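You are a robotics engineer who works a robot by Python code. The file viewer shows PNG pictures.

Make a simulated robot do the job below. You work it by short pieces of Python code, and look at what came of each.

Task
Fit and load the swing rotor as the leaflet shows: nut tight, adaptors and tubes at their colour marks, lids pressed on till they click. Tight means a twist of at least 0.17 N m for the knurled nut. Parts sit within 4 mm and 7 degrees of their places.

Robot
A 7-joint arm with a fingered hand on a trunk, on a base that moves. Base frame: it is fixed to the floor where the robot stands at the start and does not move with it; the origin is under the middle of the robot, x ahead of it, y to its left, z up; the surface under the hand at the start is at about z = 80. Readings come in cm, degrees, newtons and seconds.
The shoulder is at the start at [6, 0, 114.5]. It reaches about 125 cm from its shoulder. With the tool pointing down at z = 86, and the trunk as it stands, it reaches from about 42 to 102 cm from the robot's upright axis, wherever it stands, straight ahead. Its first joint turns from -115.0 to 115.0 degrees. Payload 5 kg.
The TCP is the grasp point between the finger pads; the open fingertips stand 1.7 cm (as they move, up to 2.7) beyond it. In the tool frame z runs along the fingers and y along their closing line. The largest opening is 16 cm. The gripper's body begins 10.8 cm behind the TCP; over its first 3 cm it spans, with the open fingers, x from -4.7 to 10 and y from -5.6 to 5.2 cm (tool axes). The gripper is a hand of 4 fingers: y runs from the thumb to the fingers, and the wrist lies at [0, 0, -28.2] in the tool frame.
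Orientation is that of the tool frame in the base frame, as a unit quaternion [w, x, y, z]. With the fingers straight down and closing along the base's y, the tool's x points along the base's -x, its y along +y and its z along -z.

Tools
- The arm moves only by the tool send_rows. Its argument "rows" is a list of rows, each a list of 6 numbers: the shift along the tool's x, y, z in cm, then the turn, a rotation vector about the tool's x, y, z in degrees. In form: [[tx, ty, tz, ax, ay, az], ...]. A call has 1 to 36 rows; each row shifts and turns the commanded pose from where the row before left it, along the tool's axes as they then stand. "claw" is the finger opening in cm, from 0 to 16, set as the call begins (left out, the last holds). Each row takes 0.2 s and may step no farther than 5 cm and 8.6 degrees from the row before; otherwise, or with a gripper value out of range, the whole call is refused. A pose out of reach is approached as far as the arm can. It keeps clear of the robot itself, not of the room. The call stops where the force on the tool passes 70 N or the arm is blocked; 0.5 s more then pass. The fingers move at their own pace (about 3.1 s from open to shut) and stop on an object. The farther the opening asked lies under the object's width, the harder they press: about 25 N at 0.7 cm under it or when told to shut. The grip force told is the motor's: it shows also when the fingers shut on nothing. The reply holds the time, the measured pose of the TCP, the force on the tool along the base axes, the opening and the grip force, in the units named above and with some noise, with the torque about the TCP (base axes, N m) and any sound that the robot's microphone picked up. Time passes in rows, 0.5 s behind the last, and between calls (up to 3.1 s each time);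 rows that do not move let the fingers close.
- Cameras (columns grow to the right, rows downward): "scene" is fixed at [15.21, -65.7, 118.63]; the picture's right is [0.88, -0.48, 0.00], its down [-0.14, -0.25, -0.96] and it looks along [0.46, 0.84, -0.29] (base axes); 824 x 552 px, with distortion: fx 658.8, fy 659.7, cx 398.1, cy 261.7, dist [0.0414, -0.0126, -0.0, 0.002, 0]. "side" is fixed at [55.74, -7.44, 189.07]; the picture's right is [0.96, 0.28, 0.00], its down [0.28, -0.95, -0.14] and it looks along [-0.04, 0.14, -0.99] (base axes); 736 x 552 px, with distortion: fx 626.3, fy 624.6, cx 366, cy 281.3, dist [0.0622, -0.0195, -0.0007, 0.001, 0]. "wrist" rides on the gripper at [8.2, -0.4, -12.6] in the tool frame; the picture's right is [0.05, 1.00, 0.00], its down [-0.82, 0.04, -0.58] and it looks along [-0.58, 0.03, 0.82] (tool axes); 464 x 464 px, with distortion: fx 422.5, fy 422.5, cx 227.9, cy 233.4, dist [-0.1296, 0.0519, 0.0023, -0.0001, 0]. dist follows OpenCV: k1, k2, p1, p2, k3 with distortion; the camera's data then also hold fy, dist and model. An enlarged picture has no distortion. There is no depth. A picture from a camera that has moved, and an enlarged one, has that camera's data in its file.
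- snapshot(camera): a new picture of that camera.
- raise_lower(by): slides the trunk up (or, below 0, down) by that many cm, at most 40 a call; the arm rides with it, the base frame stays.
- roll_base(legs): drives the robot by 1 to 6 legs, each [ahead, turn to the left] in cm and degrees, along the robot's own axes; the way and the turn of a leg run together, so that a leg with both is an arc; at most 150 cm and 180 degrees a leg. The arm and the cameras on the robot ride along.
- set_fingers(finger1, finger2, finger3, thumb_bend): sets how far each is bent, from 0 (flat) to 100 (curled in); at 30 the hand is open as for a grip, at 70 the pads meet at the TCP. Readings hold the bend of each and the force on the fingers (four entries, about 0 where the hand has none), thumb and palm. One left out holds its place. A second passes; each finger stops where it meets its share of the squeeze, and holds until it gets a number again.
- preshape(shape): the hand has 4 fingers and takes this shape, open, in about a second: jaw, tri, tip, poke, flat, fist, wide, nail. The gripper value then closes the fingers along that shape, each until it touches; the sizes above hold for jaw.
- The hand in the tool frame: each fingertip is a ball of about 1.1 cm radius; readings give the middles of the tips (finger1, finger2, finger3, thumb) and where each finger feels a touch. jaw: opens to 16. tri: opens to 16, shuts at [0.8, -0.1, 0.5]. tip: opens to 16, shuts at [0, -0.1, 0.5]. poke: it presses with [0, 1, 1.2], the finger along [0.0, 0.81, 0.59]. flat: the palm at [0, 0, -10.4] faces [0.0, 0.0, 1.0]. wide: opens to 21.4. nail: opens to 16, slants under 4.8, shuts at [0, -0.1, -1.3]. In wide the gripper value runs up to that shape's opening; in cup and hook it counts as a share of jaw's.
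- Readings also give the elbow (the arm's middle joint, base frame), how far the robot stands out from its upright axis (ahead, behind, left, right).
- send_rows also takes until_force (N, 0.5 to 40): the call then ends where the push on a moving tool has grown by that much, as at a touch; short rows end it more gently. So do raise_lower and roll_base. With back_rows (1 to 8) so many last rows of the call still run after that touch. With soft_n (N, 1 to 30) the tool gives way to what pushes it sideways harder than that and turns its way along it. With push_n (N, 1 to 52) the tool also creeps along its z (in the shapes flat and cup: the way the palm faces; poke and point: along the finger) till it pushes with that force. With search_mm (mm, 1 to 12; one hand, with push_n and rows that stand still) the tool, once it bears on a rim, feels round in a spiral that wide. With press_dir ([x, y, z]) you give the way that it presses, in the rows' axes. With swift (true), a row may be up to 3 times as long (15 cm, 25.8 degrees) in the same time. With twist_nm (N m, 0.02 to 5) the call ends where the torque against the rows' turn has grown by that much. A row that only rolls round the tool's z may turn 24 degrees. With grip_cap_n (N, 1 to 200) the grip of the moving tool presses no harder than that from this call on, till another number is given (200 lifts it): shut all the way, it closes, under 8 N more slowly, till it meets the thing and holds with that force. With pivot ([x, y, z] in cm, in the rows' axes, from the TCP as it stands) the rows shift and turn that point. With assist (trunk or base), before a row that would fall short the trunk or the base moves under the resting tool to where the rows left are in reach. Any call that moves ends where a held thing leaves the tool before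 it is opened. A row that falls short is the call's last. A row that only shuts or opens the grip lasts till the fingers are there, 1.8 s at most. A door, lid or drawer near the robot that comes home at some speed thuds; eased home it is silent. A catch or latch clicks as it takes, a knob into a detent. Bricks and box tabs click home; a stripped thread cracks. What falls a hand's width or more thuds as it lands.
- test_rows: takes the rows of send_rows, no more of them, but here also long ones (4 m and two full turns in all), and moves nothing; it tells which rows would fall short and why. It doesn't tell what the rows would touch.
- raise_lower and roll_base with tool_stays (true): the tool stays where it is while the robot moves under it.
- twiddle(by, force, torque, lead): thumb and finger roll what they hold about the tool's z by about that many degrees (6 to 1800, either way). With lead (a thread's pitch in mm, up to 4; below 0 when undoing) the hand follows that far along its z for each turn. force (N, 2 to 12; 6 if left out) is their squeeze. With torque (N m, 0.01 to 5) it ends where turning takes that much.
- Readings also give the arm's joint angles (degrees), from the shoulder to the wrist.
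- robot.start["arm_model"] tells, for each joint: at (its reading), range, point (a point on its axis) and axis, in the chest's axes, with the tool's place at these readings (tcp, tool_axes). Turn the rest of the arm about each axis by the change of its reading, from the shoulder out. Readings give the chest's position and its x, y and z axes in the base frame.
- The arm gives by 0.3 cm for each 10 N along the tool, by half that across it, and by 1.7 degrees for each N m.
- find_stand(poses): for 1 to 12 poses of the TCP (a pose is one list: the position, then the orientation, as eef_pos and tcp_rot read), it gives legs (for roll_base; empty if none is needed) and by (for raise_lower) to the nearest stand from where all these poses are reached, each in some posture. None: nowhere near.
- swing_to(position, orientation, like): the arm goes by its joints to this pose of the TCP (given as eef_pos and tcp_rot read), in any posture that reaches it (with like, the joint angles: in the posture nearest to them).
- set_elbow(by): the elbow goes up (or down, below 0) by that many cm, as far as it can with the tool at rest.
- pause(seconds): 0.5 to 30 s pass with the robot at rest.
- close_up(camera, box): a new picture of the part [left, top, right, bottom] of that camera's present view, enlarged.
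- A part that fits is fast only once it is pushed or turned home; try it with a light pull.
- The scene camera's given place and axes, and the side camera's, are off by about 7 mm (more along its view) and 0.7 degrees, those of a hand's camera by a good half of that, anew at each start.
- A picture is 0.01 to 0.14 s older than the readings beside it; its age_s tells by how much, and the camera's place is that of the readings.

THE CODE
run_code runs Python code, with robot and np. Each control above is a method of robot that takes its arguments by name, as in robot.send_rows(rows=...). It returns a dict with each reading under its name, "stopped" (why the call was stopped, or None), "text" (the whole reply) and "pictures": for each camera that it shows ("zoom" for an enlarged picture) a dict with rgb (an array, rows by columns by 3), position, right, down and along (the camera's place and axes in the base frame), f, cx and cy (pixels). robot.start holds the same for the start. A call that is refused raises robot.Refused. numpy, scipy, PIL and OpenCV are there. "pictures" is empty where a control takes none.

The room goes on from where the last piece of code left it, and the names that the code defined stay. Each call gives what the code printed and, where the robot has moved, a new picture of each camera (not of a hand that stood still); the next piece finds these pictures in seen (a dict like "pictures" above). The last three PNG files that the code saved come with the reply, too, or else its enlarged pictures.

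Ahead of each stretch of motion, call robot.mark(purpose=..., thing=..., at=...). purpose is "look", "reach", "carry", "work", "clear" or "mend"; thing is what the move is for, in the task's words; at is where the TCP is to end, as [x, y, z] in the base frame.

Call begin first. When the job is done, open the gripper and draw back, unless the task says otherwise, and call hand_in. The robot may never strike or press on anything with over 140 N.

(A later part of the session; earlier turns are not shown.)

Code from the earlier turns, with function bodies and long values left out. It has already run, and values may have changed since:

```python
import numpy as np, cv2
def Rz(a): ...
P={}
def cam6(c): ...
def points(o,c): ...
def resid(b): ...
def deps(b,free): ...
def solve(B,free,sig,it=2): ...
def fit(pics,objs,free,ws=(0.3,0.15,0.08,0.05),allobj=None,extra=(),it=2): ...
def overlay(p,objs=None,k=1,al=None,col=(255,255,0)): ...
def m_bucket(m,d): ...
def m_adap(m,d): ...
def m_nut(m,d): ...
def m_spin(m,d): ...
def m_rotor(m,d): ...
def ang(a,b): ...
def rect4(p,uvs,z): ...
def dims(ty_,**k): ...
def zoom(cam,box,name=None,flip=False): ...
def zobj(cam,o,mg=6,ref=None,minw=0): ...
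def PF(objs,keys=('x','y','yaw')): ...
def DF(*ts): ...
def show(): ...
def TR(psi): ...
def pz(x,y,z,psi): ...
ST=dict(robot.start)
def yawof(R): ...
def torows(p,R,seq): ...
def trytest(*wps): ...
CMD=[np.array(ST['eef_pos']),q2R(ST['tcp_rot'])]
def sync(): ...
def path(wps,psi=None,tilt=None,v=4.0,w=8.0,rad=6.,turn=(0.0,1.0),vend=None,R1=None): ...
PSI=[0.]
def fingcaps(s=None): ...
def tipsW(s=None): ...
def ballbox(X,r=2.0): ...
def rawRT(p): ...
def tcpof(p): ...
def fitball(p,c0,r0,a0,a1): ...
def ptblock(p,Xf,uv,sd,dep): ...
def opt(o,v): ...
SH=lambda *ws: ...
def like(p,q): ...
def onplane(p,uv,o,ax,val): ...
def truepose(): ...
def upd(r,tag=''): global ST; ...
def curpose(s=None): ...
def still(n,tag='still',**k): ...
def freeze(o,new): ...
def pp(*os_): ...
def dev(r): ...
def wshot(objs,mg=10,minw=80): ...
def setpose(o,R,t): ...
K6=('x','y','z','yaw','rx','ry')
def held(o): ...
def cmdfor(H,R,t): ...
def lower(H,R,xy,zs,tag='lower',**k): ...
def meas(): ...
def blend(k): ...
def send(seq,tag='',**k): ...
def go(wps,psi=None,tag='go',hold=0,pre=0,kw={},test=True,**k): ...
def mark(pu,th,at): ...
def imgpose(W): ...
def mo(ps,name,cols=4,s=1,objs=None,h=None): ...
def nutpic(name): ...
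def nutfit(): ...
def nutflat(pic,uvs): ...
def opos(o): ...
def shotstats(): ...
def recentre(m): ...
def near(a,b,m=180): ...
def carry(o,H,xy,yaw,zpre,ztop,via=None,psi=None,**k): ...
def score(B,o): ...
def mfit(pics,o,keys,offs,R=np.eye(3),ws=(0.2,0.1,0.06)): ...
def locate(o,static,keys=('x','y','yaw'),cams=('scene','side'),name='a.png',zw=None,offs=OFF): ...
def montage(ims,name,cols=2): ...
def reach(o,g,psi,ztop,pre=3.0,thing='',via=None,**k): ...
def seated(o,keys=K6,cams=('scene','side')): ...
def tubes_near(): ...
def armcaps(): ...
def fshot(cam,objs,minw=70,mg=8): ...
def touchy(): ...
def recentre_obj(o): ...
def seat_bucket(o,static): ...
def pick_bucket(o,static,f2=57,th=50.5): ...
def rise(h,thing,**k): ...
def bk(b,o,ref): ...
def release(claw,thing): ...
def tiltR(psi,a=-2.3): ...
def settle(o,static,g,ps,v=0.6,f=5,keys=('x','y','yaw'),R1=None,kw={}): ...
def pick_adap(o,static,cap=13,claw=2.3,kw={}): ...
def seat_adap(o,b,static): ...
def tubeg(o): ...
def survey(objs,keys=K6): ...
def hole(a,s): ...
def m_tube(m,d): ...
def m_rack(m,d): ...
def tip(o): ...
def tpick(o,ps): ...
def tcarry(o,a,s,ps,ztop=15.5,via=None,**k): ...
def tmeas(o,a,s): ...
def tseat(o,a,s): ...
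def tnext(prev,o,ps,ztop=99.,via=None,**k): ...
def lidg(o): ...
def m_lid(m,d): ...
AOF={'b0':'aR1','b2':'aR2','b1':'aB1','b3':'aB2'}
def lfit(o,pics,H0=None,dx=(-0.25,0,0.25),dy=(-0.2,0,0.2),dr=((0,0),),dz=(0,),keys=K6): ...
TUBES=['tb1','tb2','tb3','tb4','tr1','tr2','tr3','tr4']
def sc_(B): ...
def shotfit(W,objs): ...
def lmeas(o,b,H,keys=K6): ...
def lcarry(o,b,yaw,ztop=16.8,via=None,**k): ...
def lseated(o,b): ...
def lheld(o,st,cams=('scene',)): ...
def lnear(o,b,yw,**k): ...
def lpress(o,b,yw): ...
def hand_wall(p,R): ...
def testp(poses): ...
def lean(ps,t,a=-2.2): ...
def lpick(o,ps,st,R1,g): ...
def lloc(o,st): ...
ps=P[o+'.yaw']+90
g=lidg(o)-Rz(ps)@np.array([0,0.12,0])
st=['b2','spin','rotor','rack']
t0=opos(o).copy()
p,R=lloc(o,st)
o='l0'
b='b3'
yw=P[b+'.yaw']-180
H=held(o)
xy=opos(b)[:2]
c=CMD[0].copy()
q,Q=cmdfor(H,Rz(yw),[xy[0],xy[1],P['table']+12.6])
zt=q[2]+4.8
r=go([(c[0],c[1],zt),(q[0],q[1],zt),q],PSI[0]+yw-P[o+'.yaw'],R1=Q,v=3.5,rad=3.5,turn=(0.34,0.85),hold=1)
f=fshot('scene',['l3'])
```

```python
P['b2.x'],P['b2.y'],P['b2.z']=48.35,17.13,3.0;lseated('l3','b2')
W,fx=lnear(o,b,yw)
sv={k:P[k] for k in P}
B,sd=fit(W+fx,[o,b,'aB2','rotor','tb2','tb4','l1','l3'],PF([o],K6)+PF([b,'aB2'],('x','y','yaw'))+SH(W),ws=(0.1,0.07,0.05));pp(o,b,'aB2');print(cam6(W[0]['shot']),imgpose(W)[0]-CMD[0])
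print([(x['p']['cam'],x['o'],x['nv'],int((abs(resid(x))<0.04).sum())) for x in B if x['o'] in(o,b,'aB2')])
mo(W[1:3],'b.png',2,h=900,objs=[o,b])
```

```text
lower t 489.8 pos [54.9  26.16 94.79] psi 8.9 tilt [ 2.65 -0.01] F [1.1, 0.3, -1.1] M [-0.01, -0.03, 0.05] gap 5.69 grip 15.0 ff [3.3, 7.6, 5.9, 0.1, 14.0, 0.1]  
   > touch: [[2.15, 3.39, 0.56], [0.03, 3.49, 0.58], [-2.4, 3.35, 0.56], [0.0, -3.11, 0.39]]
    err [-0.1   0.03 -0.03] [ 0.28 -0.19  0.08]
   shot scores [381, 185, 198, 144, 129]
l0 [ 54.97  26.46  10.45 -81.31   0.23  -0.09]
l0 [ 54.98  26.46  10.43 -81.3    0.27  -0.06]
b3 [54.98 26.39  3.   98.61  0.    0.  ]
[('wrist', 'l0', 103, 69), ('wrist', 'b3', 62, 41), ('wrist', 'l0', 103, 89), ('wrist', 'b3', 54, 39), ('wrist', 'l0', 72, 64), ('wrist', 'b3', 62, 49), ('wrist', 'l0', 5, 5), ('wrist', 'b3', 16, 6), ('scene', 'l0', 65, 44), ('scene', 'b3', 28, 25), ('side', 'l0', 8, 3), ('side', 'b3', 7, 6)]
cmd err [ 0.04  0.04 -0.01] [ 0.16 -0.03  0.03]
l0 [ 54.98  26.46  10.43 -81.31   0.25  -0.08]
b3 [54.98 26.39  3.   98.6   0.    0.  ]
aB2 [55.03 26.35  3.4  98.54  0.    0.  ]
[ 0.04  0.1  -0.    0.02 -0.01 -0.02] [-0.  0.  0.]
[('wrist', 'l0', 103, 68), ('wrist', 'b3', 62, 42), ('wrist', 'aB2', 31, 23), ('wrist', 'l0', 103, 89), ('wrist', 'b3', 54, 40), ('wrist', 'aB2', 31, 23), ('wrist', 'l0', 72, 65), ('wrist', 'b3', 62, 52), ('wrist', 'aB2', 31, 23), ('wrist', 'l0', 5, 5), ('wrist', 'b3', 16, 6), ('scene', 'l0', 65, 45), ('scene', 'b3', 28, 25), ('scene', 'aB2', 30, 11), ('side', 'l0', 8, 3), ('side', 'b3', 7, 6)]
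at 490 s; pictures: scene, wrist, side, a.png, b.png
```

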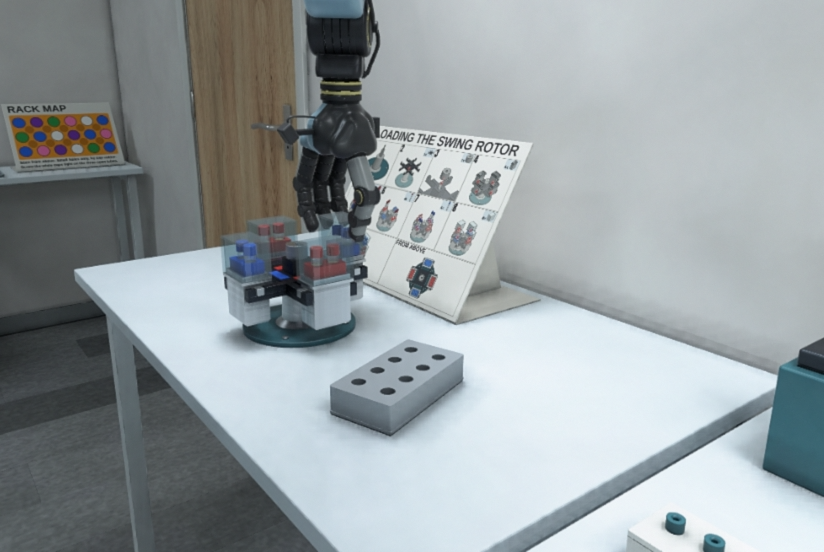

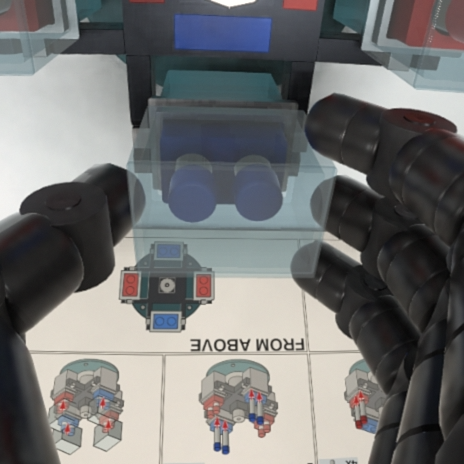

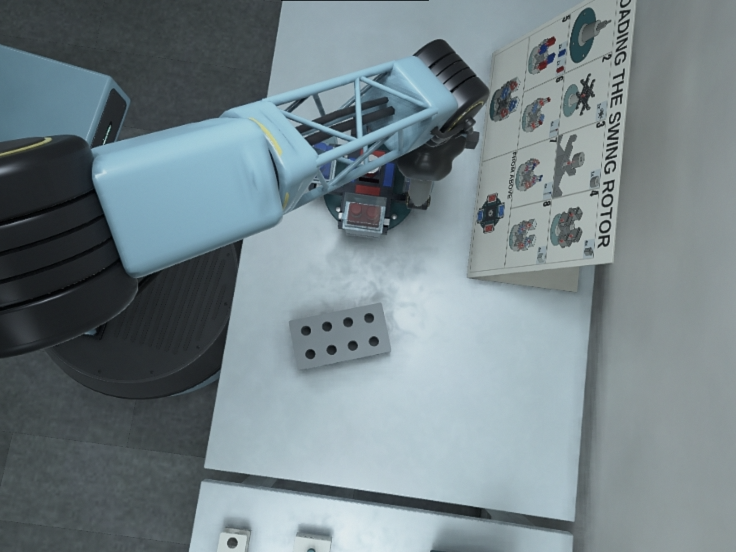

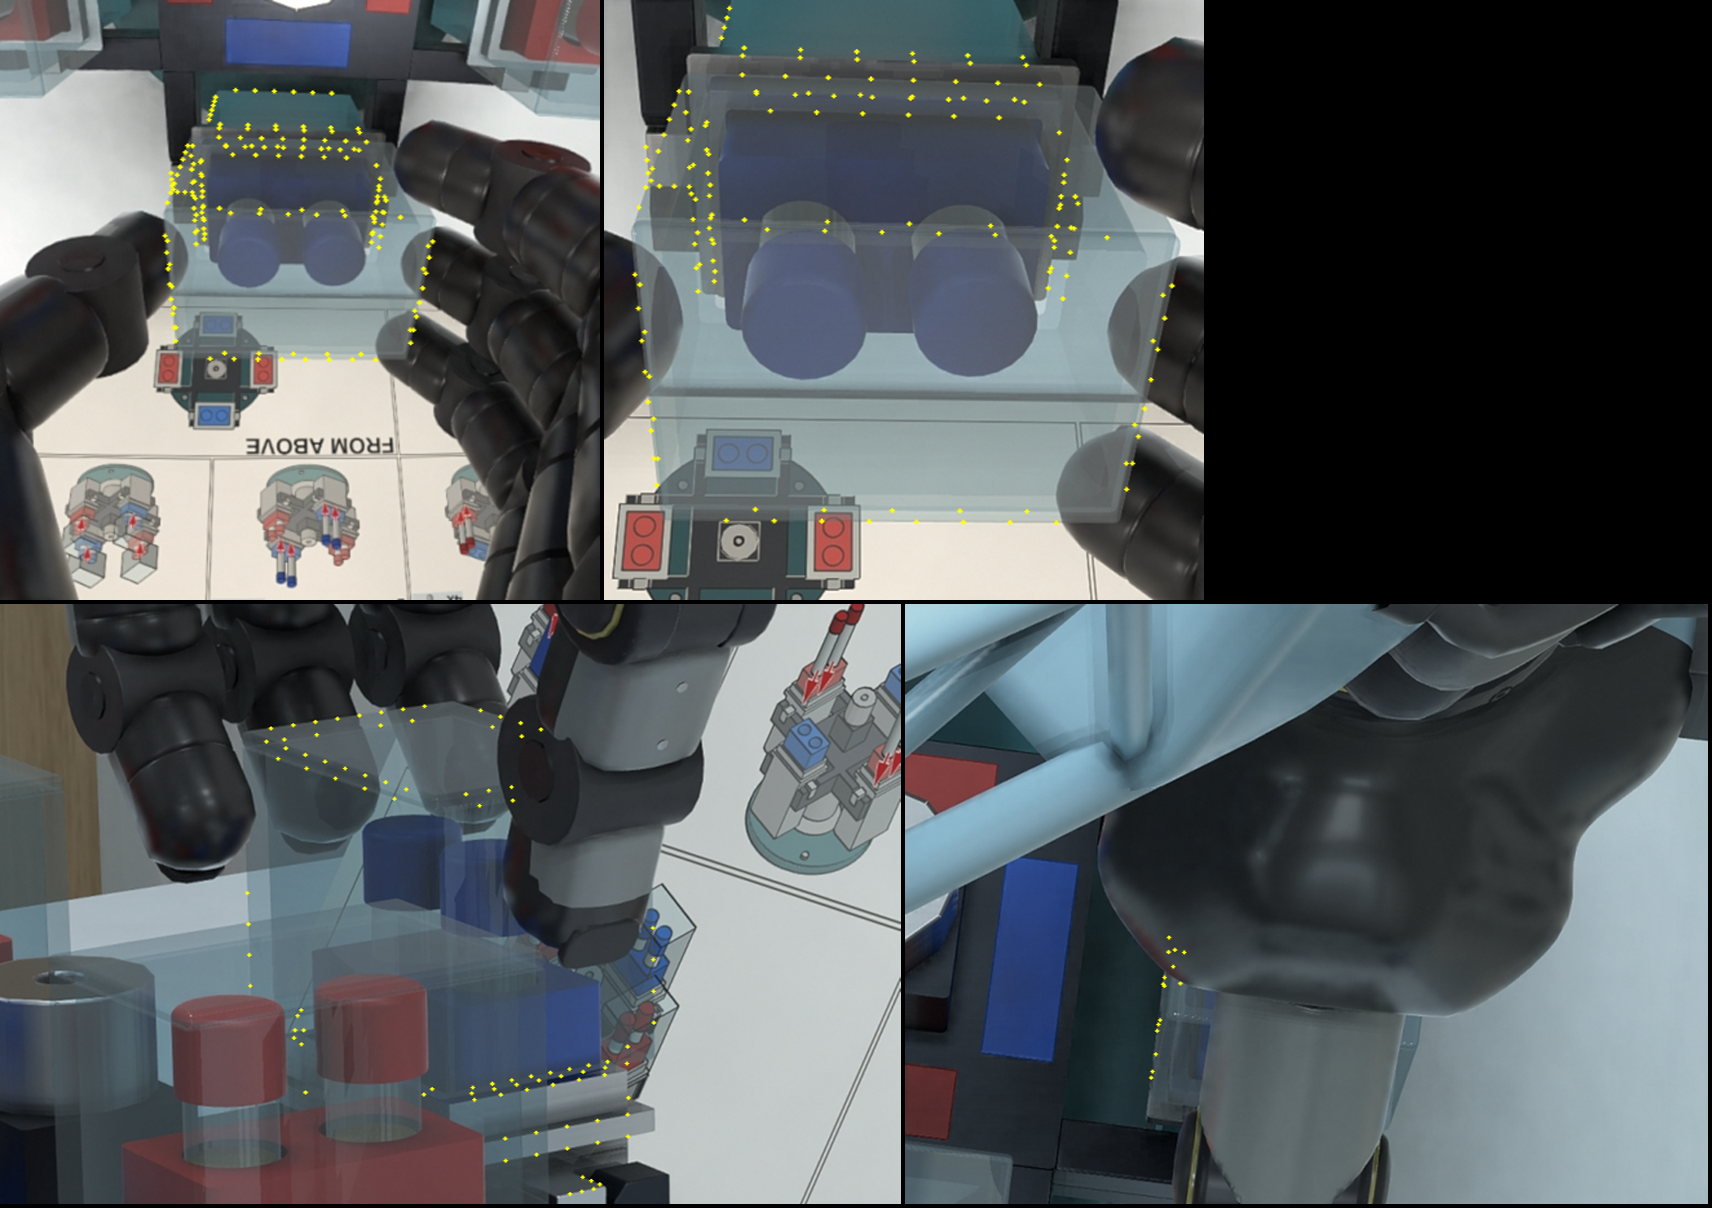

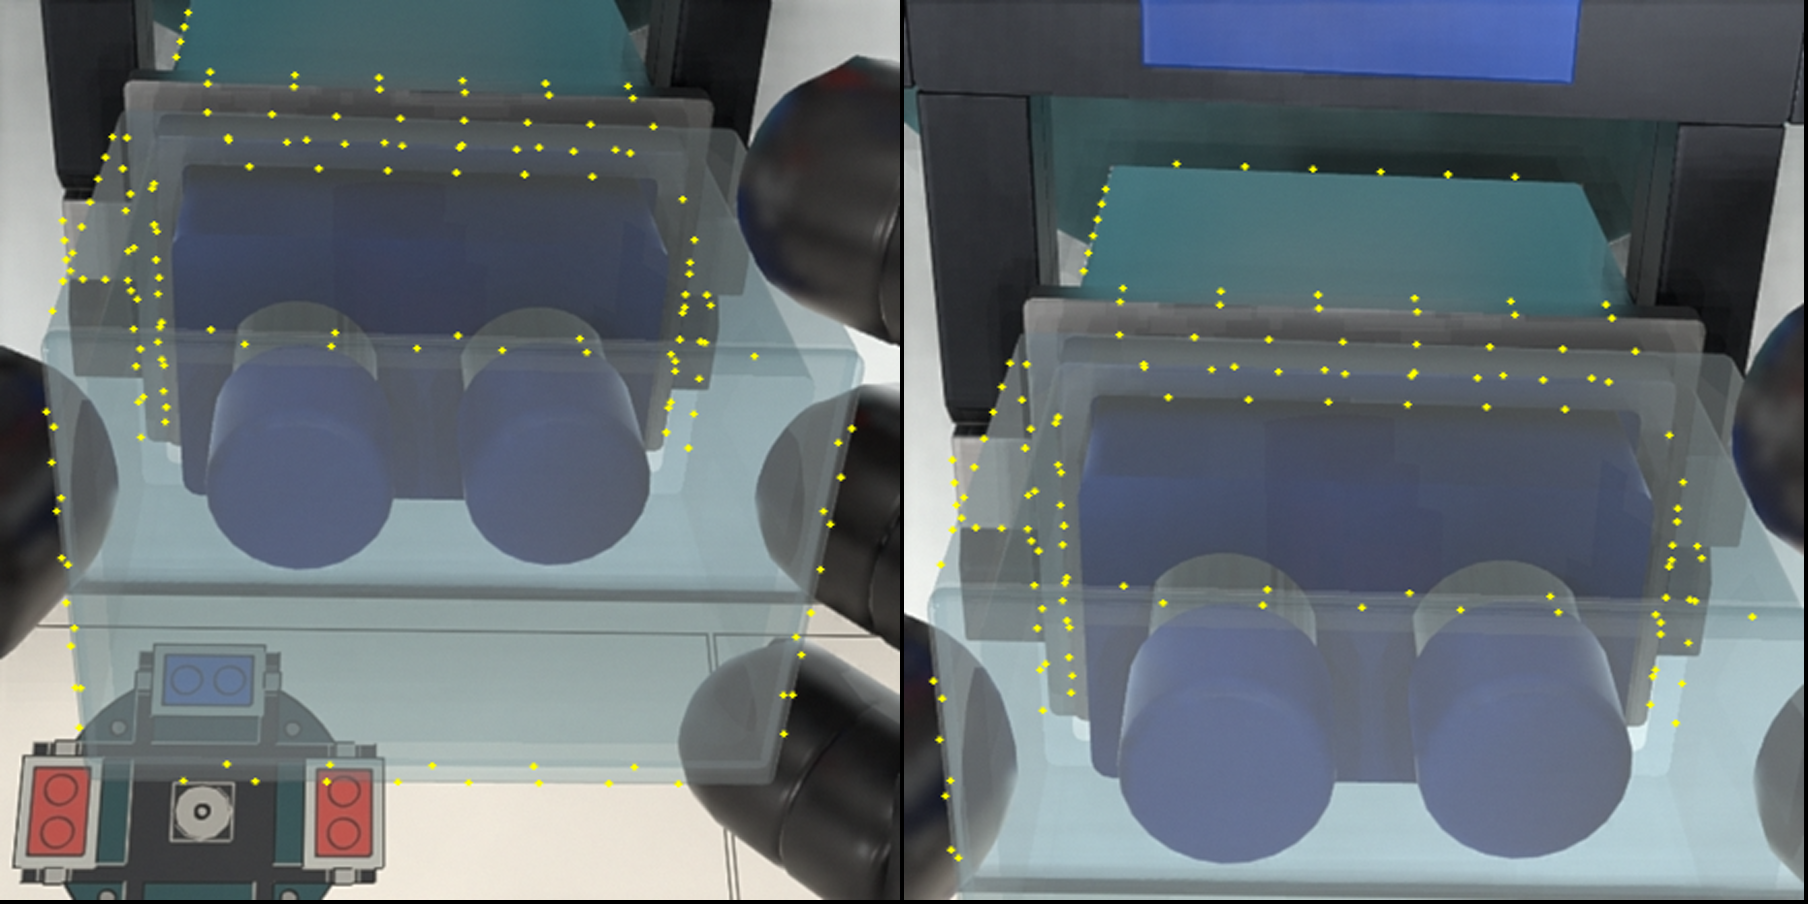

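```python
lpress(o,b,yw)
print(ST['finger forces'],touchy())
```

```text
lower t 492.3 pos [54.92 26.11 93.88] psi 8.9 tilt [2.35 0.05] F [0.4, 0.1, 0.4] M [0.04, 0.02, -0.02] gap 5.68 grip 15.4 ff [3.5, 8.4, 6.5, 0.1, 14.2, 0.0] STOP: stopped in row 9: the force on the tool changed by as much as was asked; the commanded pose now lies on the row's line, as far along as the tool got
   > touch: [[2.24, 3.5, 0.56], [0.02, 3.37, 0.61], [-2.45, 3.45, 0.61], [0.01, -3.12, 0.38]]
   > heard: snap
   > stopped in row 9: the force on the tool changed by as much as was asked; the commanded pose now lies on the row's line, as far along as the tool got
l0 [ 54.98  26.39   9.5  -81.39   0.     0.  ]
pull t 493.3 pos [54.85 26.04 94.04] psi 8.9 tilt [2.2  0.16] F [-0.4, -0.9, -2.4] M [-0.04, -0.02, 0.0] gap 5.68 grip 14.8 ff [3.4, 7.9, 6.3, 0.0, 13.9, 0.1]  
   > mean force: [0.02, 0.11, -3.11]
   > touch: [[2.23, 3.6, 0.57], [-0.02, 3.5, 0.6], [-2.43, 3.36, 0.56], [0.0, -3.13, 0.4]]
    err [-0.02 -0.09 -0.19] [-0.15  0.08  0.13]
ease t 493.8 pos [54.91 26.   93.91] psi 8.9 tilt [2.29 0.18] F [-0.2, -0.4, 0.3] M [0.03, 0.01, 0.02] gap 5.68 grip 14.7 ff [3.4, 7.7, 6.2, 0.0, 14.4, 0.0]  
   > touch: [[2.13, 3.47, 0.61], [-0.02, 3.36, 0.69], [-2.34, 3.4, 0.54], [0.0, -3.09, 0.38]]
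    err [ 0.01 -0.14  0.01] [-0.1   0.09  0.1 ]
[3.4, 7.7, 6.2, 0.0, 14.4, 0.0] [[2.13, 3.47, 0.61], [-0.02, 3.36, 0.69], [-2.34, 3.4, 0.54], [0.0, -3.09, 0.38]]
at 494 s; pictures: scene, wrist, side
```

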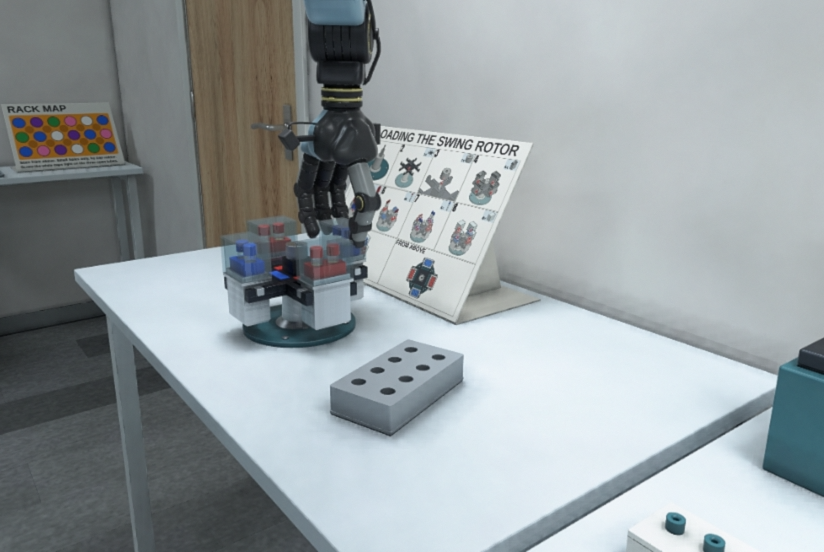

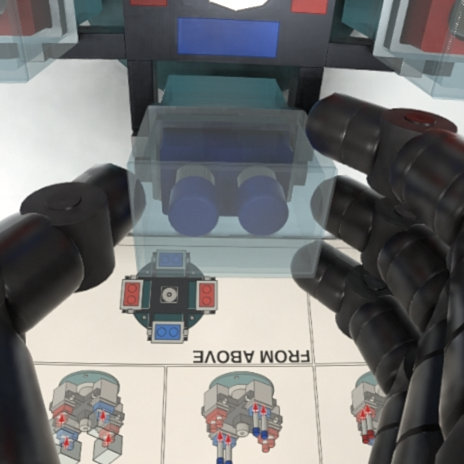

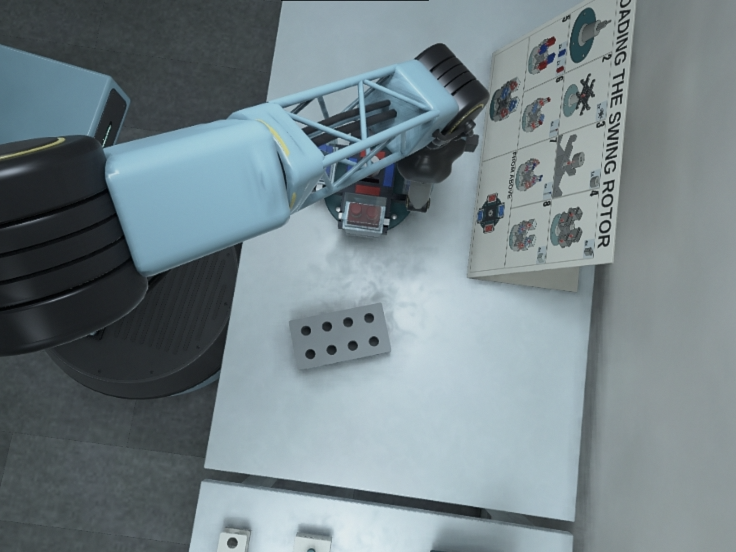

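```python
print(ST['elbow'])
release(7.7,'lid');c=CMD[0].copy();e=np.array([47.,-3.,110.]);mark('clear','swing rotor',e)
r=go([(c[0],c[1],104),e],PSI[0],v=3.6,rad=6,hold=1);print(ST['elbow'])
LIDS={'l1':'b0','l2':'b1','l3':'b2','l0':'b3'}
objs=['rotor','nut']+list(AOF)+list(AOF.values())+list(LIDS)+TUBES
f=[p for o_ in ['nut']+list(AOF)+list(LIDS) for p in fshot('scene',[o_])+fshot('side',[o_])]
for p_ in f: p_['caps']=None
free=PF(list(AOF)+list(LIDS),K6)+PF(['rotor']+list(AOF.values()),('x','y','z','yaw'))+PF(['nut']+TUBES,('x','y','z'))
B,sd=fit(f,objs,free,ws=(0.12,0.08,0.05));pp(*objs)
p1=zoom('scene',[205,200,385,360],'a.png');p2=zoom('side',[285,85,455,255],'b.png')
```

```text
[33.13, -5.04, 149.87]
open t 495.3 pos [54.89 26.01 93.89] psi 8.9 tilt [2.28 0.19] F [-0.3, 0.2, -0.4] M [-0.02, 0.02, 0.01] gap 7.76 grip 0.0 ff [0.0, 0.0, 0.0, 0.0, 0.1, 0.0]  
   > mean force: [0.04, -0.01, 0.19]
    err [-0.02 -0.07 -0.02] [-0.07  0.05  0.06]
go[15] t 498.6 pos [ 46.94  -2.99 110.04] psi 8.9 tilt [-0.12 -0.27] F [0.6, -0.1, -0.4] M [0.01, 0.0, 0.04] gap 7.72 grip 0.1 ff [0.1, 0.1, 0.0, 0.0, 0.0, 0.1]  
    err [-0.1  -0.02  0.05] [-0.16 -0.31  0.06]
[8.33, -12.65, 162.07]
rotor [ 47.14  25.05   6.83 -81.48   0.15  -0.07]
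nut [47.15 25.05 10.84  0.    0.    0.  ]
b0 [45.96 32.94  3.01  8.74  0.15  0.2 ]
b2 [48.34 17.2   3.    8.4   0.24 -0.07]
b1 [ 39.22  23.81   3.   -81.49  -0.11   0.05]
b3 [55.01 26.28  3.   98.62 -0.12 -0.02]
aR1 [45.96 32.93  3.4   9.45  0.    0.  ]
aR2 [48.37 17.2   3.39  7.86  0.    0.  ]
aB1 [39.29 23.79  3.4  98.63  0.    0.  ]
aB2 [55.06 26.25  3.4  98.66  0.    0.  ]
l1 [45.96 32.87  9.56  9.02 -0.36  0.4 ]
l2 [ 39.22  23.82   9.54 -81.49   0.02   0.17]
l3 [48.35 17.18  9.52  9.07  0.32 -0.07]
l0 [55.02 26.33  9.53 98.68 -0.53 -0.4 ]
tb1 [39.14 24.99  3.62 -9.08  0.    0.  ]
tb2 [54.84 27.49  3.6  -5.97  0.    0.  ]
tb3 [39.49 22.53  3.62  2.45  0.    0.  ]
tb4 [55.28 25.08  3.6  -6.23  0.    0.  ]
tr1 [ 49.64  17.28   3.6  -51.21   0.     0.  ]
tr2 [ 47.14  33.19   3.61 -44.45   0.    -0.  ]
tr3 [ 47.11  17.09   3.6  -69.35   0.     0.  ]
tr4 [44.69 32.77  3.61 14.51  0.    0.  ]
at 499 s; pictures: scene, wrist, side, a.png, b.png
```

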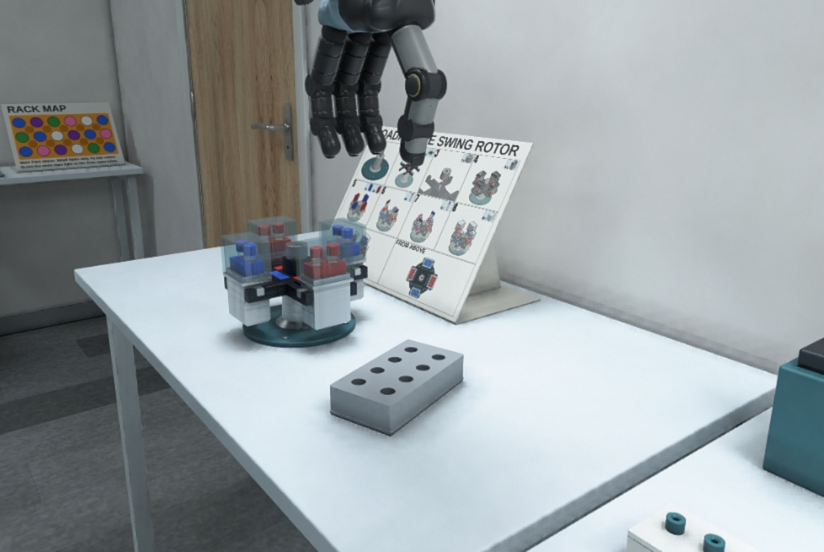

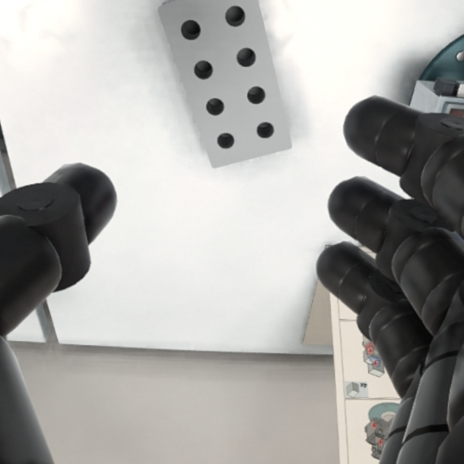

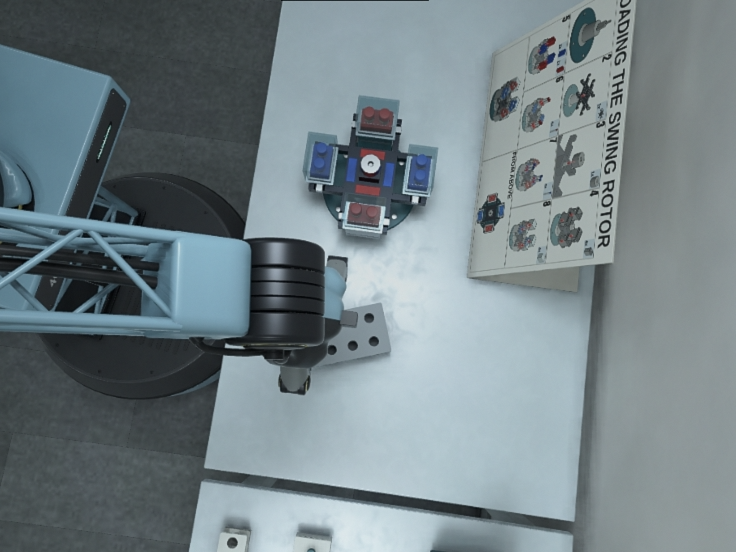

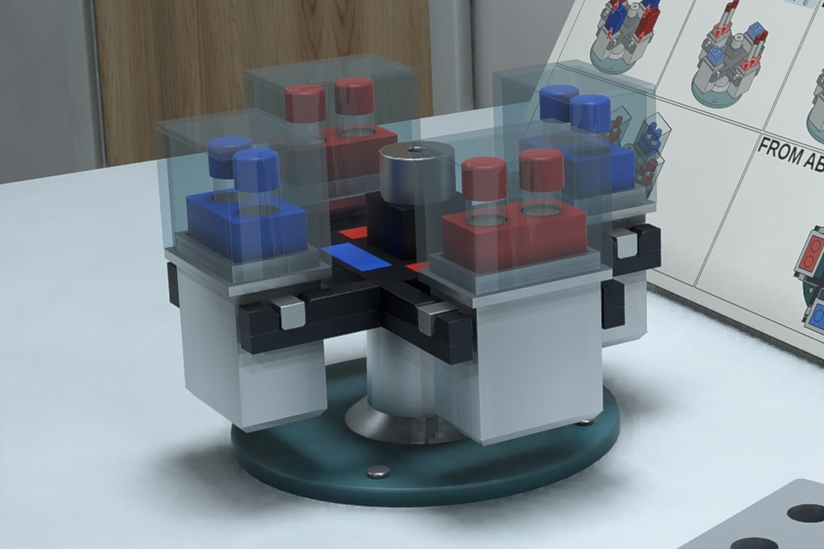

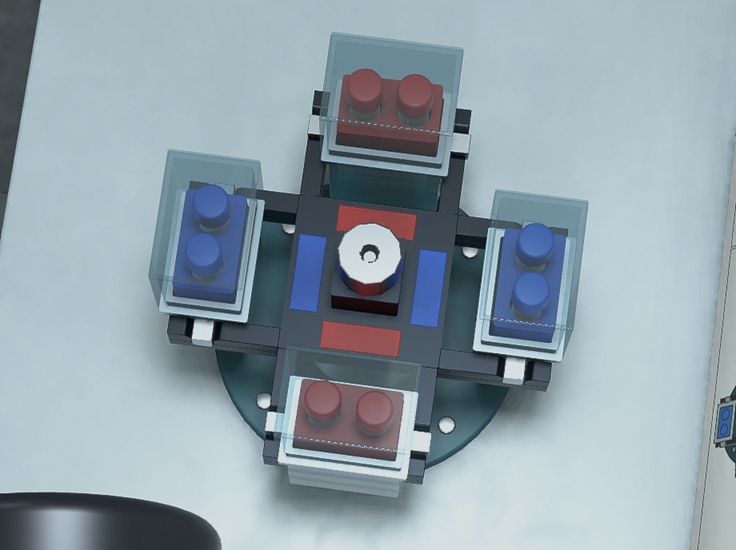

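Request:
hand_in()

```text
Handed in.
```

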